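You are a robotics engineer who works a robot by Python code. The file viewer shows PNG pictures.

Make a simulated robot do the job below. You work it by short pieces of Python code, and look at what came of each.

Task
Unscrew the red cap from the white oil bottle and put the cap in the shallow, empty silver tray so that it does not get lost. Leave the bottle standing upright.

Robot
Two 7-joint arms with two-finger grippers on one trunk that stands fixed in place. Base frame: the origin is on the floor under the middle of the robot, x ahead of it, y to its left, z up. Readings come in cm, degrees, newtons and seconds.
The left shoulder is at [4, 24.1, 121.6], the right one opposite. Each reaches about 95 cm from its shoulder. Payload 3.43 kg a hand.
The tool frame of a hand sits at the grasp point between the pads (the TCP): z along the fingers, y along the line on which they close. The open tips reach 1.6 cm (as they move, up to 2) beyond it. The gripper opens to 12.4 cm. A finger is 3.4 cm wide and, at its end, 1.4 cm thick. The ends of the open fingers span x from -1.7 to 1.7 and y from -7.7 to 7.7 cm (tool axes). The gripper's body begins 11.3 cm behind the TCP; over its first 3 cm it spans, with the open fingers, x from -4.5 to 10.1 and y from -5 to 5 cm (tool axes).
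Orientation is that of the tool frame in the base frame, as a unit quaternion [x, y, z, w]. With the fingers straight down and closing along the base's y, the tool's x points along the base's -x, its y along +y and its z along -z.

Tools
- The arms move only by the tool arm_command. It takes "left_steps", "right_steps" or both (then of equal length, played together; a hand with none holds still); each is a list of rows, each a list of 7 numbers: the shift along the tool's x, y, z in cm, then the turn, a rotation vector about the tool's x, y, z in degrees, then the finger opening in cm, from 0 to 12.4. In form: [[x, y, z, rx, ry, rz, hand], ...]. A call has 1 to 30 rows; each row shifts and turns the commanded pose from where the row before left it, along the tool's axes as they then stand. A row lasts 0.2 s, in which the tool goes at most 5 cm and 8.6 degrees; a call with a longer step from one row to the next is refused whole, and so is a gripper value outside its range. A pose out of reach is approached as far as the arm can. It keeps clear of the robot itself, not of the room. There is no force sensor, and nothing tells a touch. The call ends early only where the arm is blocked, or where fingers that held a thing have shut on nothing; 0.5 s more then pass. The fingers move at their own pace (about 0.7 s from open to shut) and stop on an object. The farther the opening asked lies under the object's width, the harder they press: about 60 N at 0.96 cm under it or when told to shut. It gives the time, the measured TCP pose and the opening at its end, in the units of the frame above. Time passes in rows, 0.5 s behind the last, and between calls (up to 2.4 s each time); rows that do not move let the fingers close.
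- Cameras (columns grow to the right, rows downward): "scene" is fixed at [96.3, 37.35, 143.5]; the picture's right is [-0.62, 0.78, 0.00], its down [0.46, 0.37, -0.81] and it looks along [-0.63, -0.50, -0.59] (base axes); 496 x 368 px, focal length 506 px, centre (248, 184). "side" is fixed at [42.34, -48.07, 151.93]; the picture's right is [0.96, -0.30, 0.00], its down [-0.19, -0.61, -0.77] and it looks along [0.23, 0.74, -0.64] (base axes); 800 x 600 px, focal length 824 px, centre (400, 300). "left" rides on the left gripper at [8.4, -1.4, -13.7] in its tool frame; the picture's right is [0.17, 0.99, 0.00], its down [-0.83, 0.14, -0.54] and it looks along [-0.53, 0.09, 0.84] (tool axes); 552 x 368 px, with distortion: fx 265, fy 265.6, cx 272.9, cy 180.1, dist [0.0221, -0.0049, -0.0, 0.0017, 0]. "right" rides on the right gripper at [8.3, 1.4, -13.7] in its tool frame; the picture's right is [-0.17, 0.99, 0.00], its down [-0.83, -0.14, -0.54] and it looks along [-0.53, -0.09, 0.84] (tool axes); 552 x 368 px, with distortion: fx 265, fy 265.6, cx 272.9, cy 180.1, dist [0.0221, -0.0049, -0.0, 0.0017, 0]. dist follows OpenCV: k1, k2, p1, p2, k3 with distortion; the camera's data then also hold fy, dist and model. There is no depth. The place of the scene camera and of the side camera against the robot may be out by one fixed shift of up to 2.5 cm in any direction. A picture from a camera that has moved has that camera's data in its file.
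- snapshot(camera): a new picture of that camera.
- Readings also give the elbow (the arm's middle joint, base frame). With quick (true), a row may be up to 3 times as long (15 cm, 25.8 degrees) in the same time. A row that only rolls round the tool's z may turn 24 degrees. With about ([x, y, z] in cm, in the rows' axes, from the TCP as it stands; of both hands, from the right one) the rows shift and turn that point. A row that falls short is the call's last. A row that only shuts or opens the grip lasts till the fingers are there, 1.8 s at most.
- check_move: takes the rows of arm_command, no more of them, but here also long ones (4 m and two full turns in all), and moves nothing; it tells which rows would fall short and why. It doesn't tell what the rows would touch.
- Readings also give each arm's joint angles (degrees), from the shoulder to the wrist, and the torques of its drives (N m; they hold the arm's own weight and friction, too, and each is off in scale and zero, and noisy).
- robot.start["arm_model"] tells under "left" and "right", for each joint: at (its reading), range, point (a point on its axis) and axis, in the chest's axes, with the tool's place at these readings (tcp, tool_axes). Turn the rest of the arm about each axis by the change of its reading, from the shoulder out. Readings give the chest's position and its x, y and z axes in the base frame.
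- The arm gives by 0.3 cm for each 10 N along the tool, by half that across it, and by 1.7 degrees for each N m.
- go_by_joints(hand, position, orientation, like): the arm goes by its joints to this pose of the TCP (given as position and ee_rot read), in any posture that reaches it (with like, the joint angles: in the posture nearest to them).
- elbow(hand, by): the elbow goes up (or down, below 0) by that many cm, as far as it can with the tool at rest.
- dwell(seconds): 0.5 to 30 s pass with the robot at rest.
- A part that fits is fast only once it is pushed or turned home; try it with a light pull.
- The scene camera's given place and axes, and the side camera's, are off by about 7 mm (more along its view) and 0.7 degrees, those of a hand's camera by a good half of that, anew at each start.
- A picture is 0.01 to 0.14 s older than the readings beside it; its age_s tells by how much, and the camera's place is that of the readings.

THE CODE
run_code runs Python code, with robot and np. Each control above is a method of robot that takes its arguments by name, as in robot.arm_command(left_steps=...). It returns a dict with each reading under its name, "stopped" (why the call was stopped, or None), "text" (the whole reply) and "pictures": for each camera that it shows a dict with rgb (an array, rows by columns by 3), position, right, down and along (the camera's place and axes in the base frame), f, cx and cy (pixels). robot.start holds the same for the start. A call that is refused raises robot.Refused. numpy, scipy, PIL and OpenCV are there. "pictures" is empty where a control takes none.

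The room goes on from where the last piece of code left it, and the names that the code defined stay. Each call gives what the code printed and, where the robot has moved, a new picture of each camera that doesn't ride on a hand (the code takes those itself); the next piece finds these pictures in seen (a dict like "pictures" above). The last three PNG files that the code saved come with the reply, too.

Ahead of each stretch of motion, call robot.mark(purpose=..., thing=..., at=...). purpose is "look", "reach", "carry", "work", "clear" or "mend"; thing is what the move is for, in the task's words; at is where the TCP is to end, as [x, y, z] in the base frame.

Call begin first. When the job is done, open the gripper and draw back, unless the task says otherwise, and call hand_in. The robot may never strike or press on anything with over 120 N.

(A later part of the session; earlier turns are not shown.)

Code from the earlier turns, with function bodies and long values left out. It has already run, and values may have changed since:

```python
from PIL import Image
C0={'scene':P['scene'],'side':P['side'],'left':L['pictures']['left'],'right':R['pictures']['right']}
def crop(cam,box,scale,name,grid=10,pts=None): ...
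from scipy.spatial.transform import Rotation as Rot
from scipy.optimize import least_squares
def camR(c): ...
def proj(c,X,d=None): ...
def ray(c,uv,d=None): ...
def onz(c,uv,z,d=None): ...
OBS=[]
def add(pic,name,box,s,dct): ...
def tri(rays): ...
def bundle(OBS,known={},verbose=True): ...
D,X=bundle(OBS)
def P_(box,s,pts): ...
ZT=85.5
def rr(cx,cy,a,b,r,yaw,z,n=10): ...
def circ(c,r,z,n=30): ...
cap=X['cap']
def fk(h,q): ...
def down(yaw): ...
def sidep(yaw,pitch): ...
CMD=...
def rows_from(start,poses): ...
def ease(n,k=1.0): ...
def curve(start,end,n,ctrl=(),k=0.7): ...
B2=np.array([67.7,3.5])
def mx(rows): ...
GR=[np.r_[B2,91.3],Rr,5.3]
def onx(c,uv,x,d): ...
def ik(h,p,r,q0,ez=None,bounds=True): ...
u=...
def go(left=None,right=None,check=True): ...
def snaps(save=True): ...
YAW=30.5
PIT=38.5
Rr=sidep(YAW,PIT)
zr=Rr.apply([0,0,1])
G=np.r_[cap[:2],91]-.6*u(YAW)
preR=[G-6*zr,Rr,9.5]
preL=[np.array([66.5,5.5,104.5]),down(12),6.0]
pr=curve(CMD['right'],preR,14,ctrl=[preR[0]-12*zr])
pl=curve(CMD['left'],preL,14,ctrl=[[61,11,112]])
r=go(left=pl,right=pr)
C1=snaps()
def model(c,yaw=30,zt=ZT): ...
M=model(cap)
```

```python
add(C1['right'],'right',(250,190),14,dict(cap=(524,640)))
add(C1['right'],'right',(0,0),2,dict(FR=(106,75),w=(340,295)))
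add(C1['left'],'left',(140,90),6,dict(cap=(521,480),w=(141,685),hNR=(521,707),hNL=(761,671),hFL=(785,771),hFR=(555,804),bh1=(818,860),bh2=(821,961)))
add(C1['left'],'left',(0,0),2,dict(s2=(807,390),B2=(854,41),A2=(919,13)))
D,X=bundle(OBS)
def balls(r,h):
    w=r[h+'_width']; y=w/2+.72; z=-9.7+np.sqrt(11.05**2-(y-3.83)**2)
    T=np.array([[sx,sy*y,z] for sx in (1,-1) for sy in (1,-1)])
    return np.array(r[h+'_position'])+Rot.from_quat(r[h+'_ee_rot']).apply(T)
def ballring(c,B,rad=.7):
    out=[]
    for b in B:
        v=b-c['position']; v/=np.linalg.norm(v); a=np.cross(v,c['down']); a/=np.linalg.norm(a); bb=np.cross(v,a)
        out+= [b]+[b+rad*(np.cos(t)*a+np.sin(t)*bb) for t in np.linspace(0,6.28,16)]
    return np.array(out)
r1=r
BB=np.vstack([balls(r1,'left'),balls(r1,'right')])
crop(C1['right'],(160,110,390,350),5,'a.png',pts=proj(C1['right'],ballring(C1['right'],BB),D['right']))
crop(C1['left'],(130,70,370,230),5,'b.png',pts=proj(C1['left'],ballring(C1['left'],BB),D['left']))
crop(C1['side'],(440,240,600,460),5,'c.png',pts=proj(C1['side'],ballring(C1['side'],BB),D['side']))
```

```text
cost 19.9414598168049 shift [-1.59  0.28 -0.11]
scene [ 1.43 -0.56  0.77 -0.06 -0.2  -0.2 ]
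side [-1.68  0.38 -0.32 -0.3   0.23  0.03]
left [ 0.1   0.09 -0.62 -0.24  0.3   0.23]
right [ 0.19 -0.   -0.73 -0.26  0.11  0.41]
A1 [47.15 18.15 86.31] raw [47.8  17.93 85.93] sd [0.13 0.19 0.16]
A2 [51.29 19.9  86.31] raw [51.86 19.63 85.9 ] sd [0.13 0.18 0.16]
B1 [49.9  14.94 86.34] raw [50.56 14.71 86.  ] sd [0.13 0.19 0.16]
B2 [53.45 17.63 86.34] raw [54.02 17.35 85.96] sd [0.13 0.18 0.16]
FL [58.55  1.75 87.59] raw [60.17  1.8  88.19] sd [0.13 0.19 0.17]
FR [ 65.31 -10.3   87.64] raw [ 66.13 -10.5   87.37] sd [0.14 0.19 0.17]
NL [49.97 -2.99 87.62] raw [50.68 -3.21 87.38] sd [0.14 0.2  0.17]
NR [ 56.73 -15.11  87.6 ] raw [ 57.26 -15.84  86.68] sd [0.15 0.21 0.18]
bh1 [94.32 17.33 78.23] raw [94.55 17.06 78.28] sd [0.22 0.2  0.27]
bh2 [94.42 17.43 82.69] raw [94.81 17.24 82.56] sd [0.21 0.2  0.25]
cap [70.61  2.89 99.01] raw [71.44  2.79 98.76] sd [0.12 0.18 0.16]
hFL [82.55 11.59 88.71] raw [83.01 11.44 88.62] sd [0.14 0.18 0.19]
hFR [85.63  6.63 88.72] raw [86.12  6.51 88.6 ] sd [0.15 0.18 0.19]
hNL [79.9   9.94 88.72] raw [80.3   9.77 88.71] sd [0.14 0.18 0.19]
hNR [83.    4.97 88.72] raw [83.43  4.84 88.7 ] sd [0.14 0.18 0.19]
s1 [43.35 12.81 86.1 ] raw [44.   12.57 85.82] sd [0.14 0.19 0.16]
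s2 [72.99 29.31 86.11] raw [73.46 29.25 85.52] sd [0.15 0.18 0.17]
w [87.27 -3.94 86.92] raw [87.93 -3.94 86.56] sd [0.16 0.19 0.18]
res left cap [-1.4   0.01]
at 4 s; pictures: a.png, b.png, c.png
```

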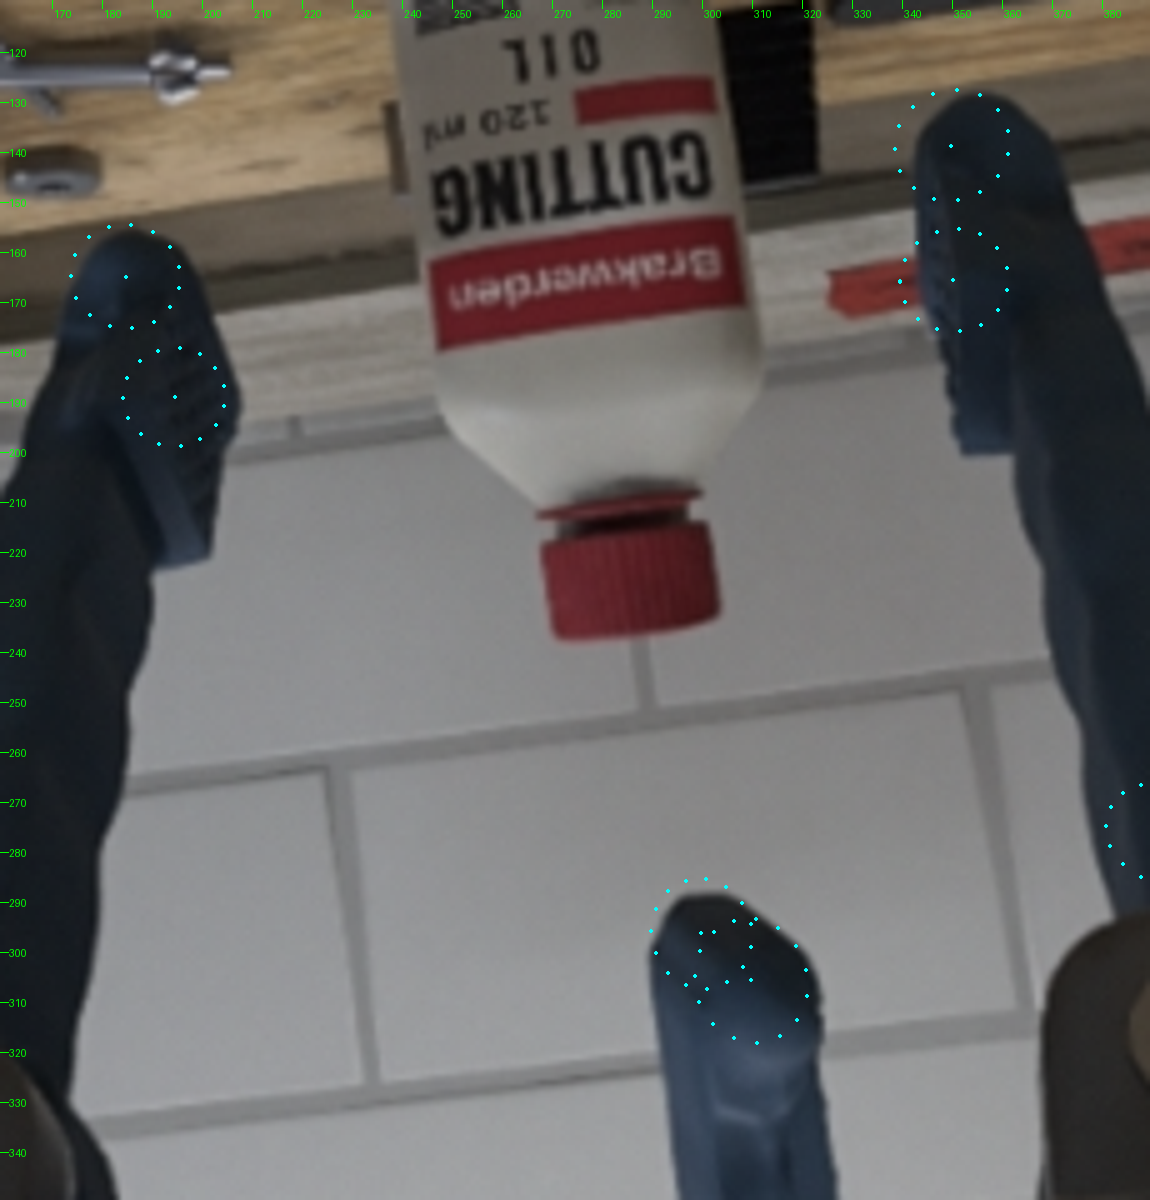

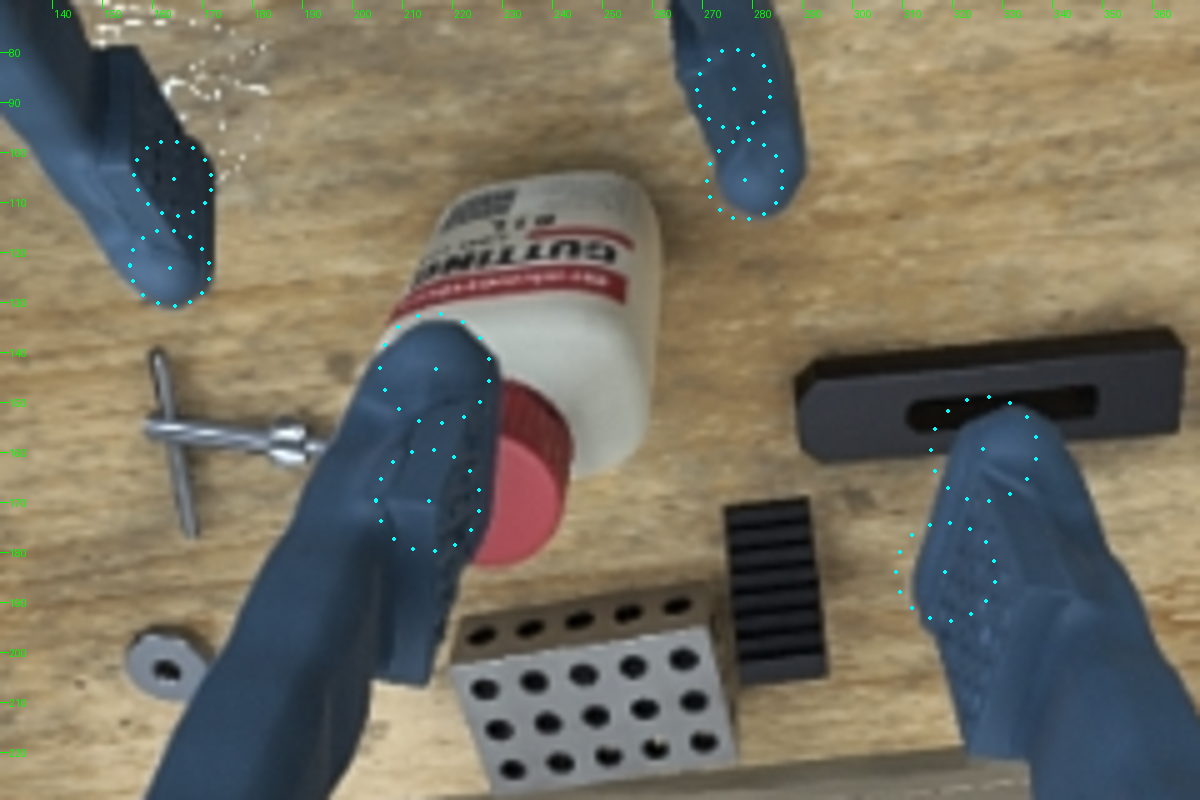

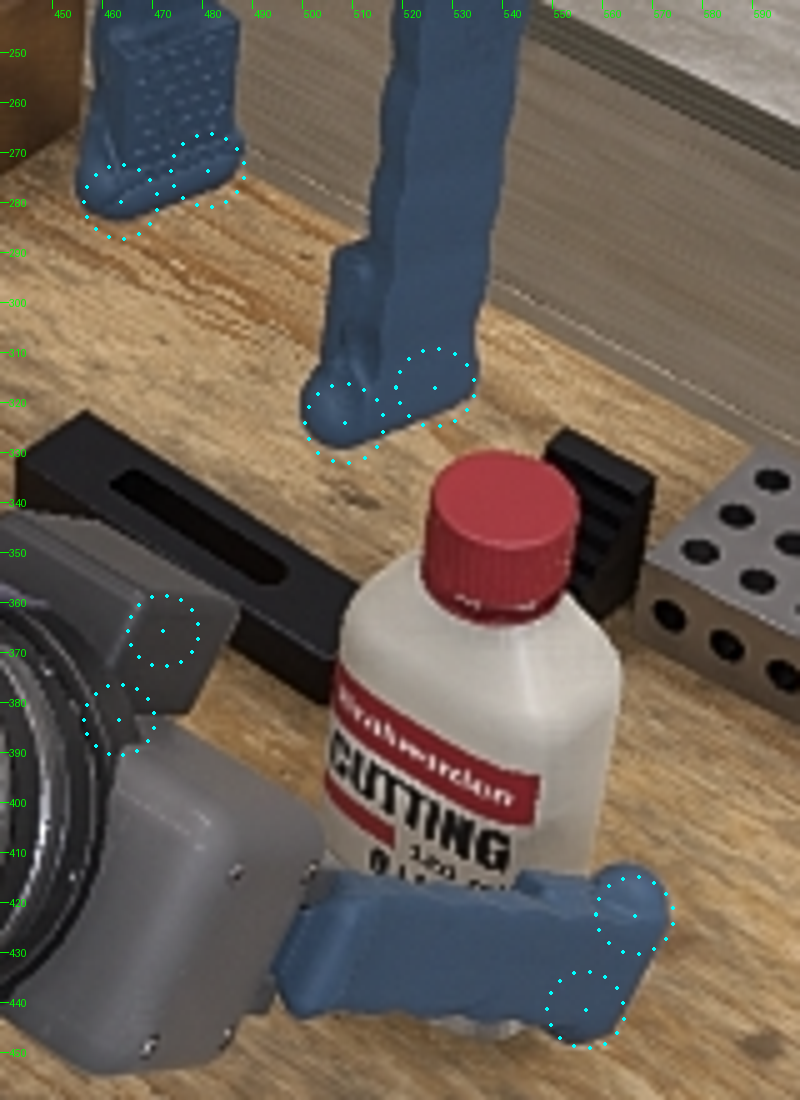

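```python
ZT=86.1; cap=np.array([70.66,2.78,99.0])
G=np.r_[cap[:2],91.7]-.7*u(YAW)+np.array([-.05,.08,.1])
p=curve(CMD['right'],[G,Rr,7.5],6,k=1)
p+=[[G,Rr,6.5],[G,Rr,5.6],[G,Rr,4.9],[G,Rr,4.1],[G,Rr,4.1]]
robot.mark(purpose='reach',thing='white oil bottle',at=[float(v) for v in G])
r=go(right=p)
C2=snaps()
```

```text
time_s: 7.0
left_position: [66.61, 5.43, 104.4]
left_ee_rot: [-0.107, 0.994, -0.001, -0.002]
left_width: 5.88
left_joint angles: [99.6, 7.6, -96.7, 50.9, -115.6, 112.1, -161.6]
left_joint torques: [31.66, -0.31, 6.35, -1.06, 0.23, -0.06, -0.11]
left_elbow: [40.18, 25.71, 127.2]
right_position: [69.96, 2.62, 91.56]
right_ee_rot: [-0.238, 0.87, 0.116, 0.417]
right_width: 5.36
right_joint angles: [71.4, 23.8, -86.9, 88.9, -158.9, 53.9, -142.6]
right_joint torques: [21.91, -0.29, 11.24, 3.61, -0.38, -0.95, 0.04]
right_elbow: [37.01, -35.92, 110.61]
right joints allow a turn about the tool's z of: [330.0, -90.0]
chest position: [-0.05, -0.15, 121.57]
chest axes: [[1.0, 0.0, 0.0], [0.0, 1.0, 0.0], [0.0, 0.0, 1.0]]
stopped None
left err [ 0.11 -0.07 -0.1 ] [-0.14  0.22  0.29]
right err [-0.05  0.12 -0.24] [0.05 0.3  0.19]
at 7 s; pictures: scene, side, left.png, right.png
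```

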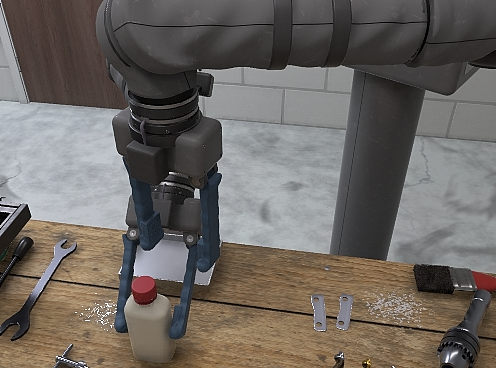

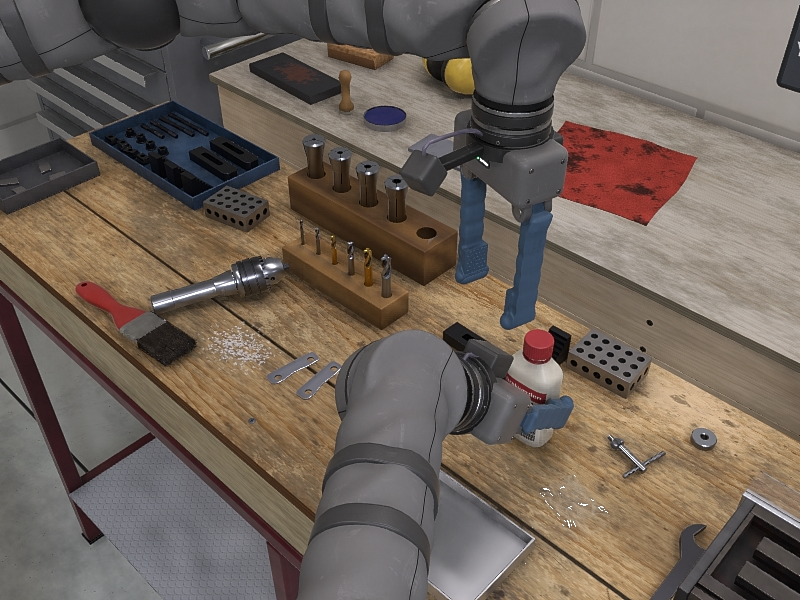

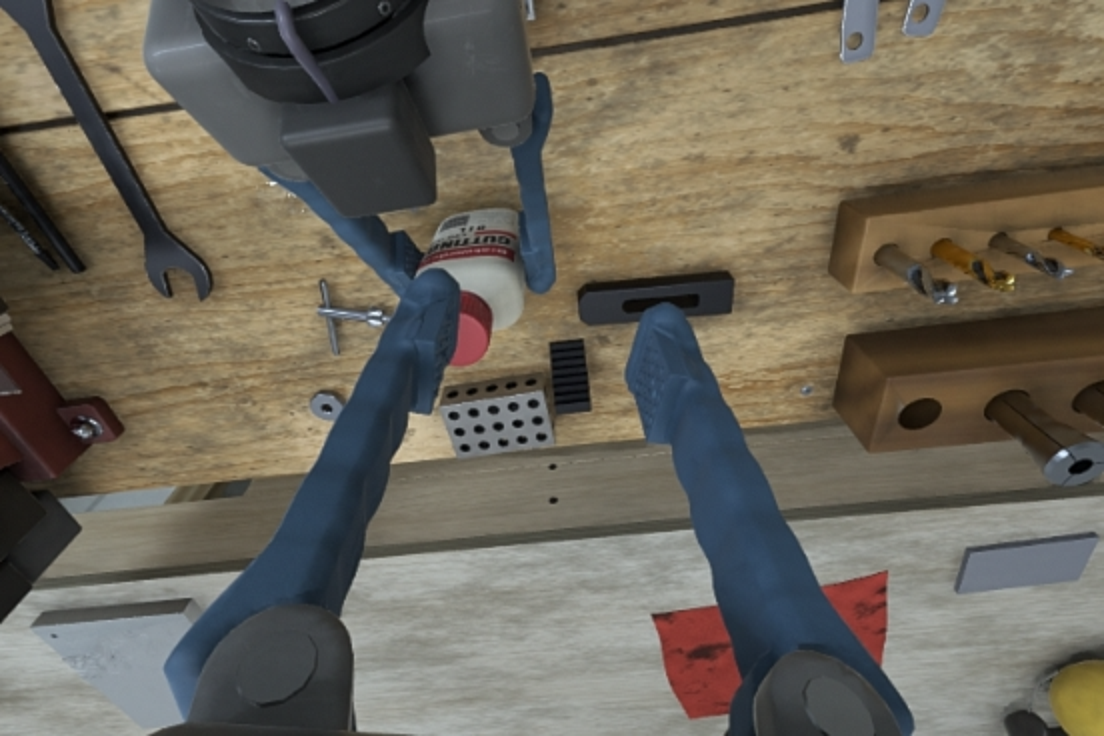

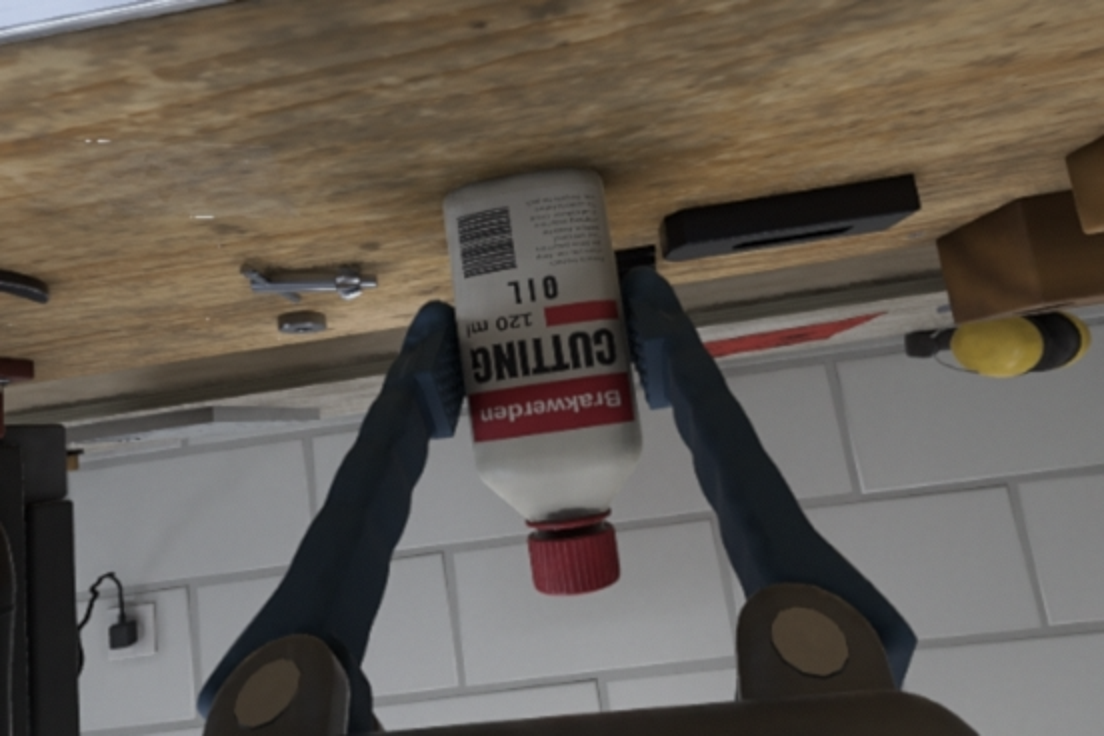

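```python
C2.update(seen); r2=r
B2=np.array([67.6,3.9]); YAW2=40
R2=sidep(YAW2,PIT)
G2=np.r_[B2,91.72]-.7*u(YAW2)
up=np.array([0,0,1.])
pr=curve(CMD['right'],[G2,R2,4.1],7,ctrl=[G+.9*up,G2+.9*up],k=.7)
pl=curve(CMD['left'],[np.r_[B2,102.6]+np.array([-.1,.07,0]),down(10),5.2],7,k=.7)
robot.mark(purpose='carry',thing='white oil bottle',at=[float(v) for v in G2])
r=go(left=pl,right=pr)
C3=snaps()
```

```text
time_s: 9.2
left_position: [67.5, 3.91, 102.64]
left_ee_rot: [-0.087, 0.996, 0.002, 0.001]
left_width: 5.21
left_joint angles: [97.9, 4.0, -97.4, 45.9, -115.6, 110.5, -164.4]
left_joint torques: [31.3, 0.29, 5.9, -0.92, 0.21, -0.12, -0.07]
left_elbow: [40.7, 23.74, 126.38]
right_position: [67.09, 3.49, 91.97]
right_ee_rot: [-0.307, 0.846, 0.148, 0.41]
right_width: 5.43
right_joint angles: [72.1, 27.0, -88.2, 93.1, -151.5, 47.6, -149.2]
right_joint torques: [18.07, -0.08, 8.01, 3.52, 0.28, -0.08, 0.0]
right_elbow: [36.45, -38.05, 111.67]
left joints allow a turn about the tool's z of: [10.0, -350.0]
right joints allow a turn about the tool's z of: [360.0, -80.0]
chest position: [-0.06, -0.15, 121.57]
chest axes: [[1.0, 0.0, 0.0001], [0.0, 1.0, 0.0], [-0.0001, 0.0, 1.0]]
stopped None
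left err [ 0.   -0.06  0.04] [ 0.24 -0.09 -0.02]
right err [0.03 0.04 0.25] [ 0.06 -0.19 -0.15]
at 9 s; pictures: scene, side, left.png, right.png
```

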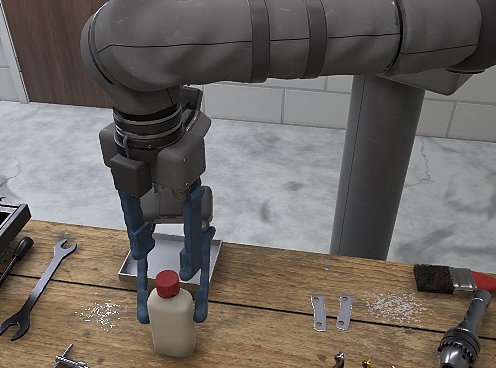

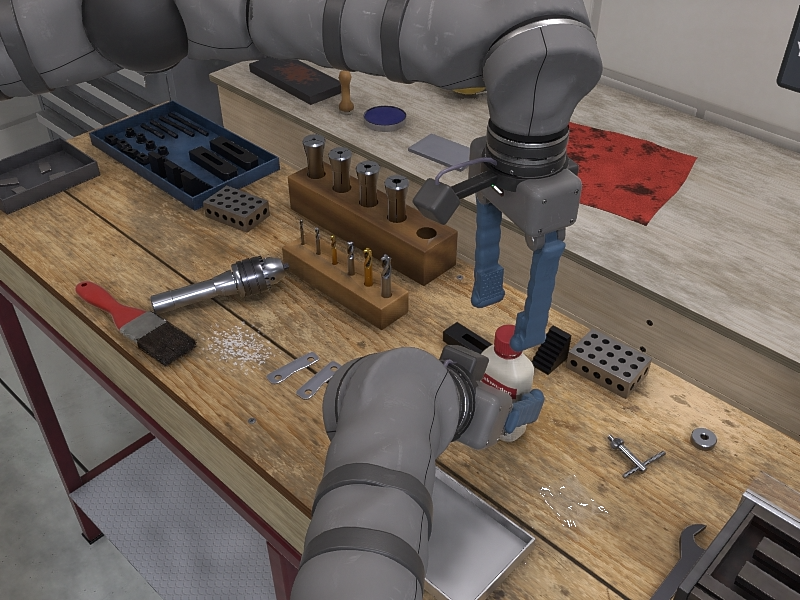

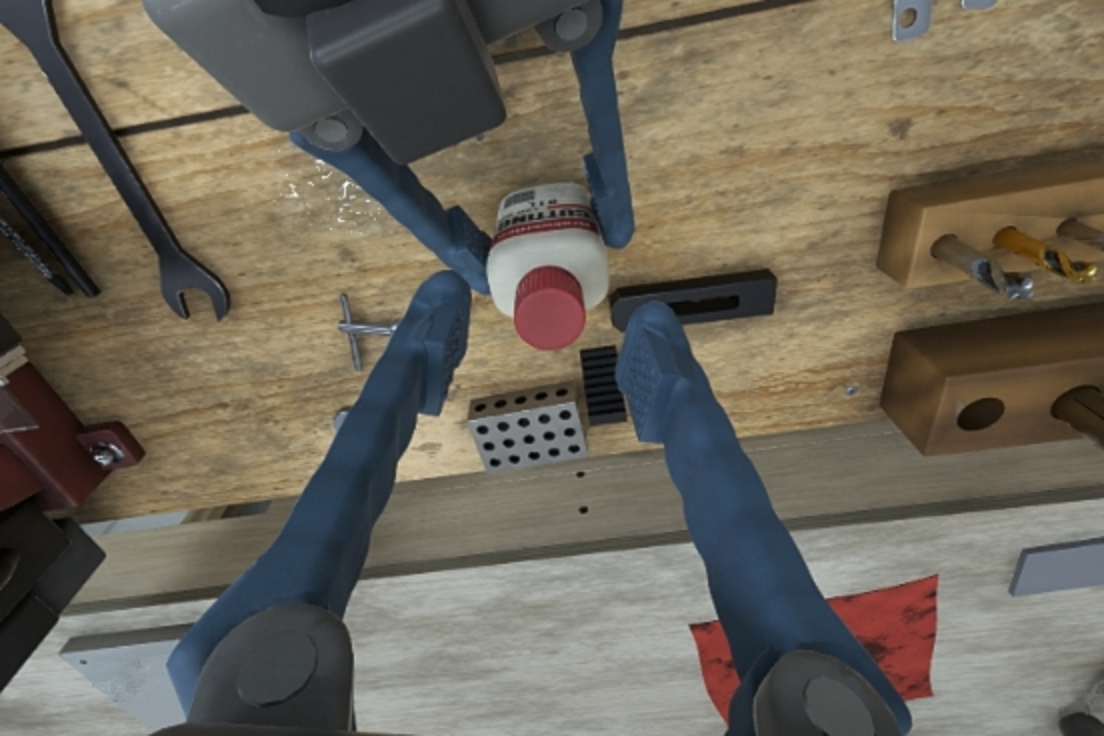

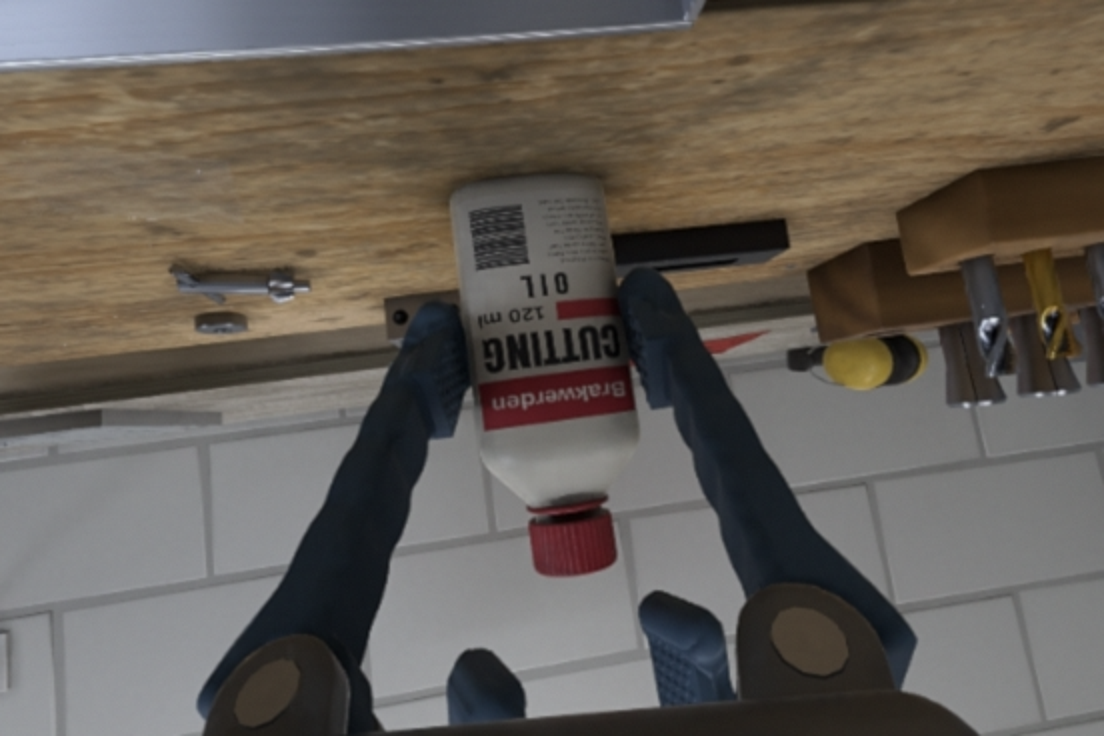

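```python
C3.update(seen); r3=r
def side_by_side(items,name):
    ims=[]
    for cam,box,s,pts in items:
        crop(cam,box,s,'/tmp/t.png',pts=pts); ims.append(Image.open('/tmp/t.png').copy())
    W=sum(i.width for i in ims); H=max(i.height for i in ims); o=Image.new('RGB',(W,H)); x=0
    for i in ims: o.paste(i,(x,0)); x+=i.width
    o.save(name)
side_by_side([(C2['right'],(200,70,340,310),5,None),(C3['right'],(200,70,340,310),5,None)],'a.png')
side_by_side([(C2['scene'],(105,258,195,368),8,None),(C3['scene'],(130,258,220,368),8,None)],'b.png')
side_by_side([(C3['left'],(215,70,325,185),7,None),(C3['side'],(470,315,555,450),6,None)],'c.png')
```

```text
at 9 s; pictures: b.png, t.png, c.png
```

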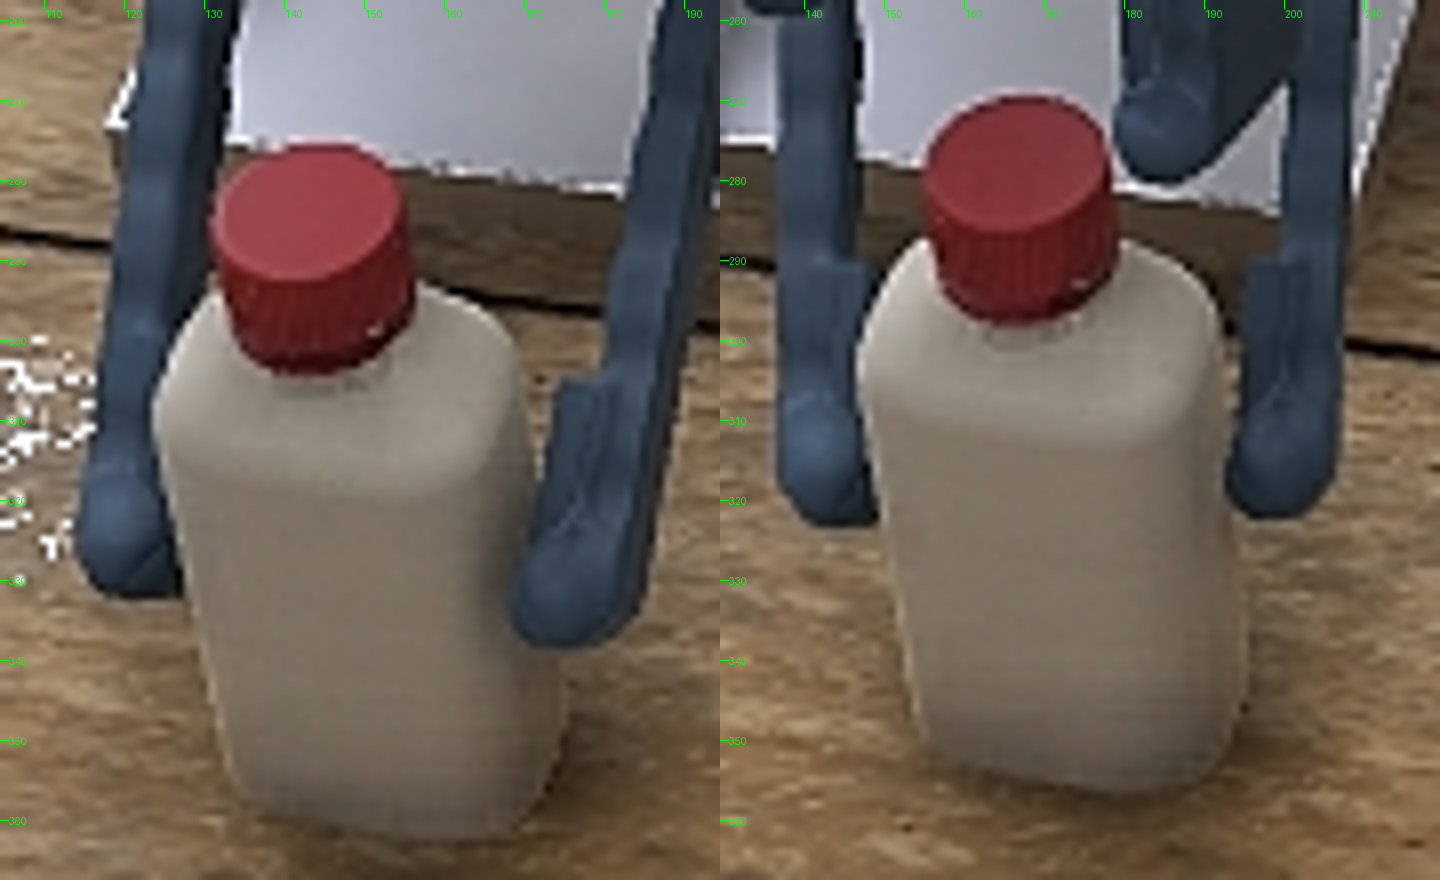

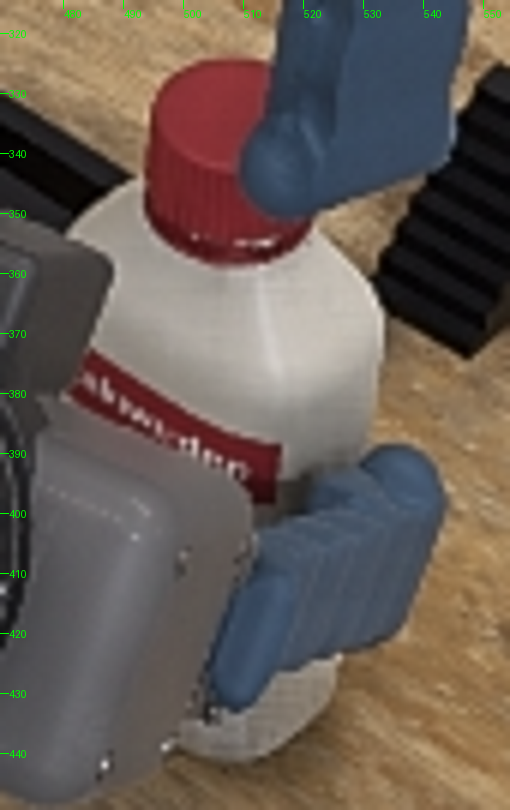

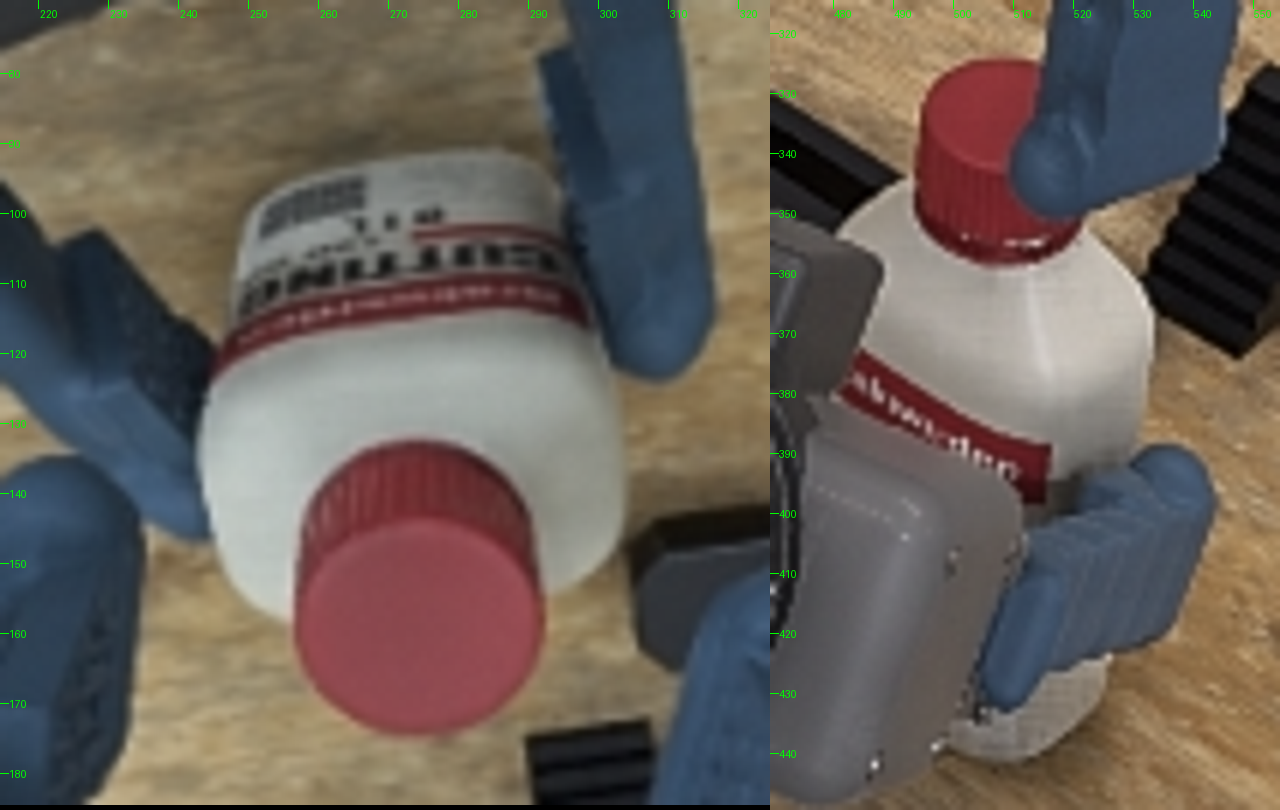

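View /workdir/runs/start0/a.png

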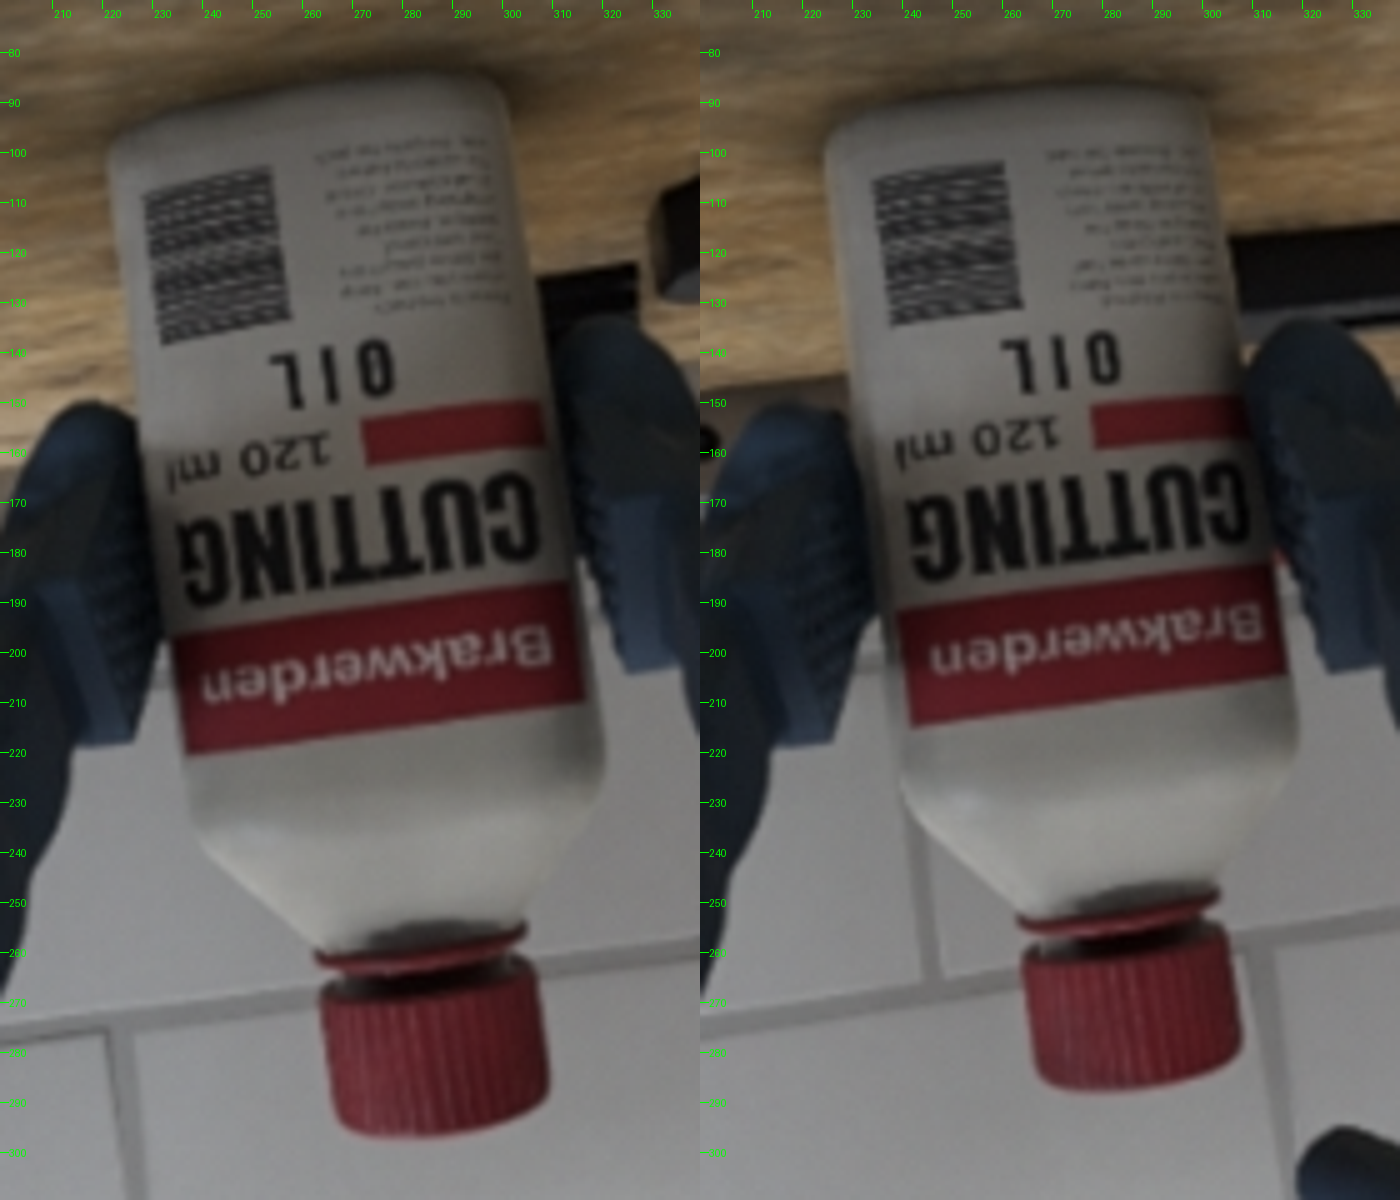

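```python
def T(items):
    rays=[ray(c,P_(box,s,[uv])[0],D[n]) for c,n,box,s,uv in items]
    x=tri(rays); return x,[round(float(np.linalg.norm(np.cross(x-p,v))),2) for p,v in rays]
c3,e=T([(C3['left'],'left',(215,70),7,(419,627)),(C3['scene'],'scene',(130,258),8,(1018-720,163)),(C3['side'],'side',(470,315),6,(1004-770,114)),(C3['right'],'right',(200,70),5,(1139-700,1057))])
c2,e2=T([(C2['scene'],'scene',(105,258),8,(306,211)),(C2['right'],'right',(200,70),5,(441,1099))])
print(c3,e,c2,e2)
for c,r_ in ((c2,r2),(c3,r3)):
    R_=Rot.from_quat(r_['right_ee_rot']); z=R_.apply([0,0,1]); z[2]=0; z/=np.linalg.norm(z); y=np.cross(up,z)
    d=c-np.array(r_['right_position']); print('rel',d@z,d@y,d[2])
M=model(c3,32); BB=np.vstack([balls(r3,'left'),balls(r3,'right')])
def ov(C,k,M,BB): return proj(C[k],np.vstack([M,ballring(C[k],BB)]),D[k])
import os
def side_by_side(items,name):
    ims=[]
    for cam,box,s,pts in items:
        crop(cam,box,s,'/tmp/t.bmp',pts=pts); ims.append(Image.open('/tmp/t.bmp').copy())
    W=sum(i.width for i in ims); H=max(i.height for i in ims); o=Image.new('RGB',(W,H)); x=0
    for i in ims: o.paste(i,(x,0)); x+=i.width
    o.save(name)
side_by_side([(C3['left'],(195,70,355,210),5,ov(C3,'left',M,BB)),(C3['side'],(470,315,555,450),6,ov(C3,'side',M,BB))],'a.png')
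side_by_side([(C3['right'],(190,70,370,368),4,ov(C3,'right',M,BB)),(C3['scene'],(125,238,220,368),8,ov(C3,'scene',M,BB))],'b.png')
s=robot.snapshot(camera='right'); print(s['text'])
side_by_side([(C3['right'],(200,70,340,310),4,None),(s['pictures']['right'],(200,70,340,310),4,None)],'c.png')
```

```text
[68.07  4.44 99.  ] [0.04, 0.07, 0.07, 0.09] [70.52  3.01 98.98] [0.01, 0.01]
rel 0.6818710213458489 0.051482212723502827 7.422511166204757
rel 1.3590665573658471 0.10420461227809827 7.026317958467601
taken
at 9 s; pictures: a.png, b.png, c.png
```

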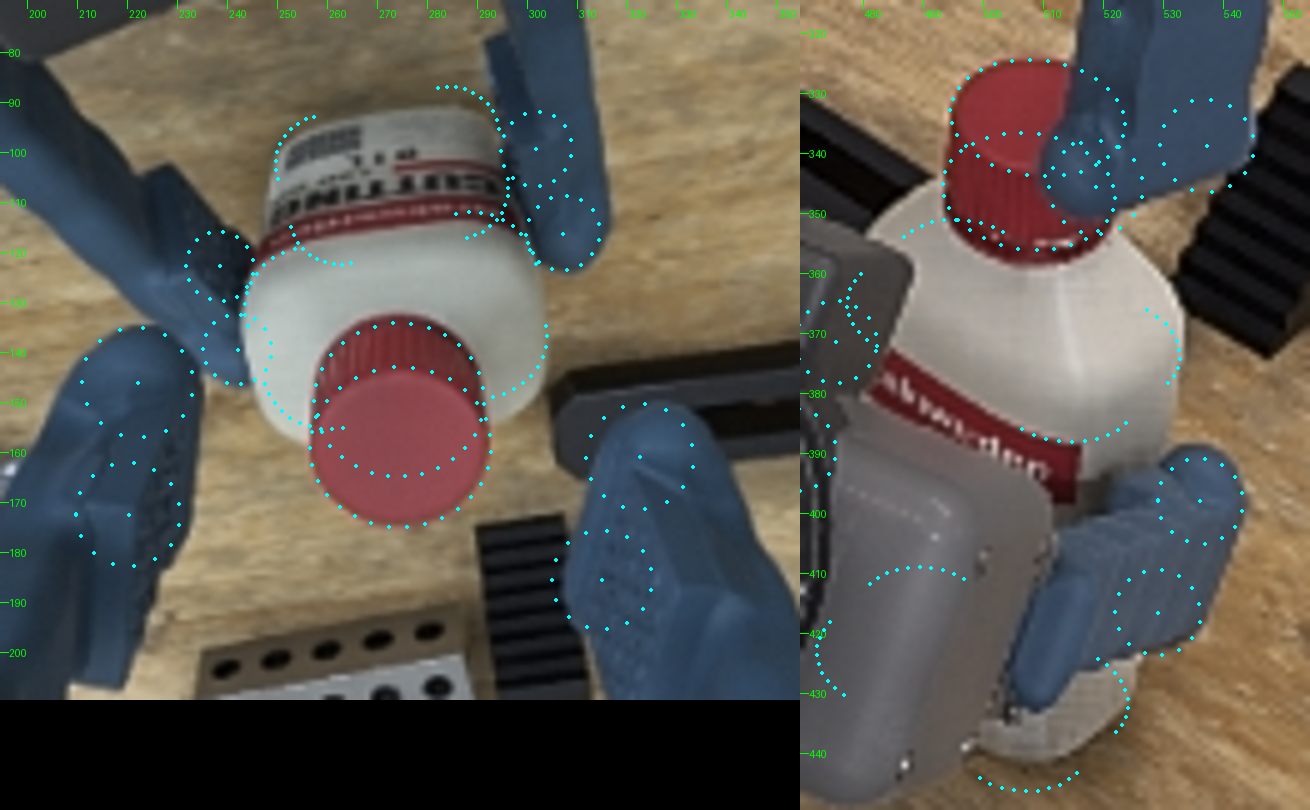

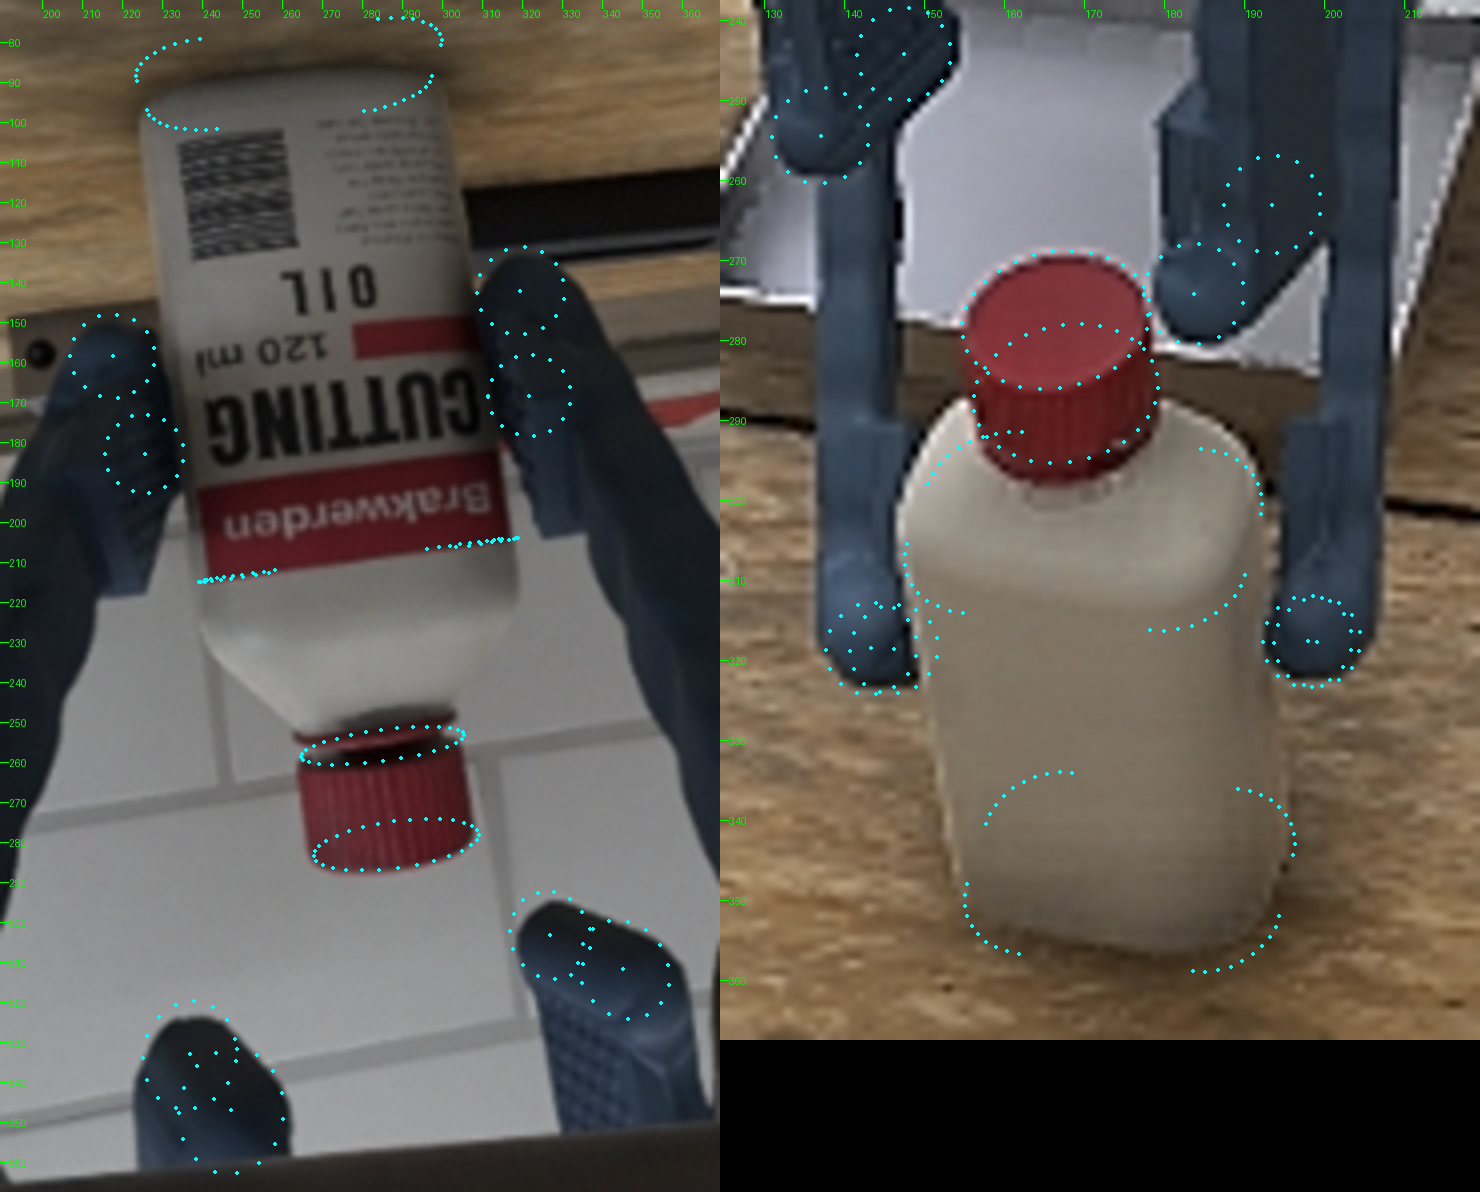

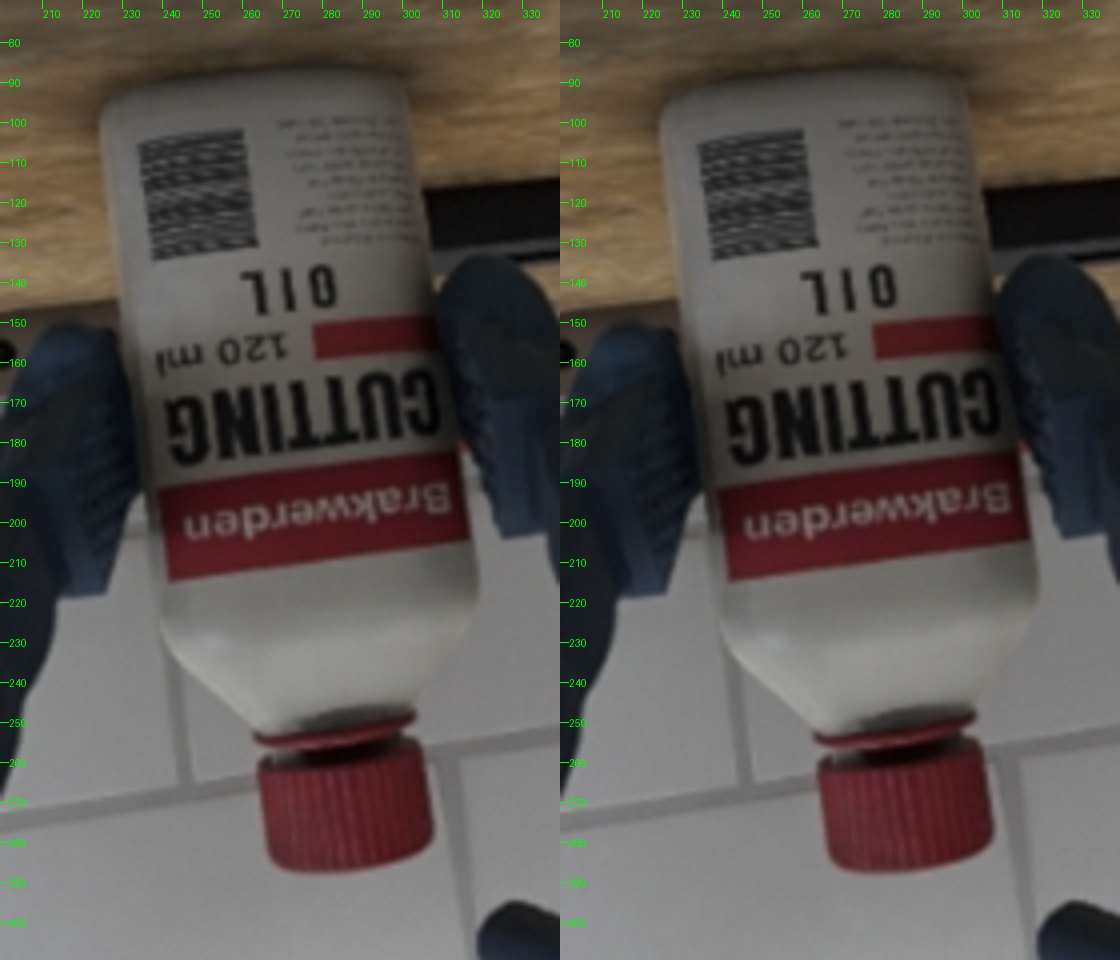

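```python
lab1=dict(bcBR=(245,198),bcBL=(364,175),bcTL=(383,317),bcTR=(260,343),barB=(449,409),barT=(454,451),bandB=(274,612),bandT=(287,722))
lab0=dict(bcBR=(462,926),bcBL=(356,877),bcTL=(366,786),bcTR=(473,835),barB=(340,697),barT=(343,667),bandB=(537,665),bandT=(546,596))
LP={}
for k in lab1:
    x,e=T([(C1['right'],'right',(200,60),6,lab1[k]),(C0['side'],'side',(470,310),7,lab0[k])])
    p,v=ray(C1['right'],P_((200,60),6,[lab1[k]])[0],D['right']); x=p+v*((x-p)@v)
    LP[k]=x-X['cap']; print(k,LP[k],e)
LP['cap']=np.zeros(3)
def posefit(obs):
    def res(x):
        R_=Rot.from_rotvec(x[3:],degrees=True); o=[]
        for c,n,box,s,d in obs:
            for k,uv in d.items(): o+=list(proj(c,x[:3]+R_.apply(LP[k]),D[n])[0]-P_(box,s,[uv])[0])
        return o
    s=least_squares(res,np.r_[c3,0,0,0]); print(s.x,'rms',np.sqrt(np.mean(s.fun**2))); return s.x
posefit([(C2['right'],'right',(200,70),5,dict(bcBR=(143,194),bcBL=(272,167),bcTL=(291,318),bcTR=(162,346),barB=(361,419),barT=(367,467),bandB=(172,636),bandT=(186,756),cap=(441,1099))),(C2['scene'],'scene',(105,258),8,dict(cap=(306,211)))])
posefit([(C3['right'],'right',(200,70),5,dict(bcBR=(173,178),bcBL=(303,160),bcTL=(323,308),bcTR=(192,327),barB=(390,405),barT=(396,451),bandB=(197,610),bandT=(212,728),cap=(438,1057))),
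 (C3['scene'],'scene',(130,258),8,dict(cap=(298,163))),(C3['side'],'side',(470,315),6,dict(cap=(234,114),bandT=(282,444),bandB=(277,503))),
 (C3['left'],'left',(215,70),7,dict(cap=(419,627),bcBL=(365,177),bcTL=(367,210),bcBR=(263,208),bcTR=(259,240),barB=(413,233),barT=(414,245)))])
```

```text
bcBR [ -0.27  -2.5  -11.82] [0.02, 0.02]
bcBL [ -1.43  -1.24 -11.67] [0.05, 0.05]
bcTL [-1.48 -1.28 -9.71] [0.02, 0.02]
bcTR [-0.38 -2.6  -9.75] [0.01, 0.01]
barB [-1.75 -0.66 -8.38] [0.03, 0.03]
barT [-1.74 -0.67 -7.83] [0.0, 0.0]
bandB [ 0.11 -2.71 -6.23] [0.01, 0.01]
bandT [ 0.02 -2.77 -4.74] [0.03, 0.03]
[70.58  3.06 99.03  0.28 -0.81 -1.43] rms 0.35119289461018777
[68.08  4.41 99.03 -0.07 -0.49 -1.95] rms 0.455794616339188
at 9 s; pictures: none, as the robot has not moved
```

```python
CP=np.array([68.06,4.37,99.3]); RL=down(10)
p=curve(CMD['left'],[CP,RL,4.8],4,ctrl=[CP+2*up],k=1)
p+=[[CP,RL,3.8],[CP,RL,2.9],[CP,RL,1.6],[CP,RL,1.6]]
robot.mark(purpose='reach',thing='red cap',at=[float(v) for v in CP])
r=go(left=p); r4=r
C4=snaps()
```

```text
time_s: 12.5
left_position: [68.22, 4.39, 99.13]
left_ee_rot: [-0.087, 0.996, 0.002, -0.001]
left_width: 2.74
left_joint angles: [94.8, 3.7, -97.7, 44.2, -115.6, 107.3, -164.2]
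left_joint torques: [36.39, -0.04, 6.61, -1.65, -0.07, -0.32, -0.15]
left_elbow: [40.84, 23.44, 124.15]
right_position: [67.07, 3.52, 91.98]
right_ee_rot: [-0.307, 0.846, 0.148, 0.41]
right_width: 5.43
right_joint angles: [72.2, 27.0, -88.3, 93.1, -151.2, 47.6, -149.4]
right_joint torques: [18.27, -0.09, 7.94, 2.63, 0.2, 0.26, -0.01]
right_elbow: [36.41, -37.91, 111.11]
left joints allow a turn about the tool's z of: [10.0, -350.0]
chest position: [-0.05, -0.15, 121.57]
chest axes: [[1.0, 0.0, 0.0], [0.0, 1.0, 0.0], [0.0, 0.0, 1.0]]
stopped None
left err [ 0.16  0.02 -0.17] [ 0.22  0.13 -0.02]
right err [0.01 0.07 0.26] [ 0.06 -0.19 -0.15]
at 13 s; pictures: scene, side, left.png, right.png
```

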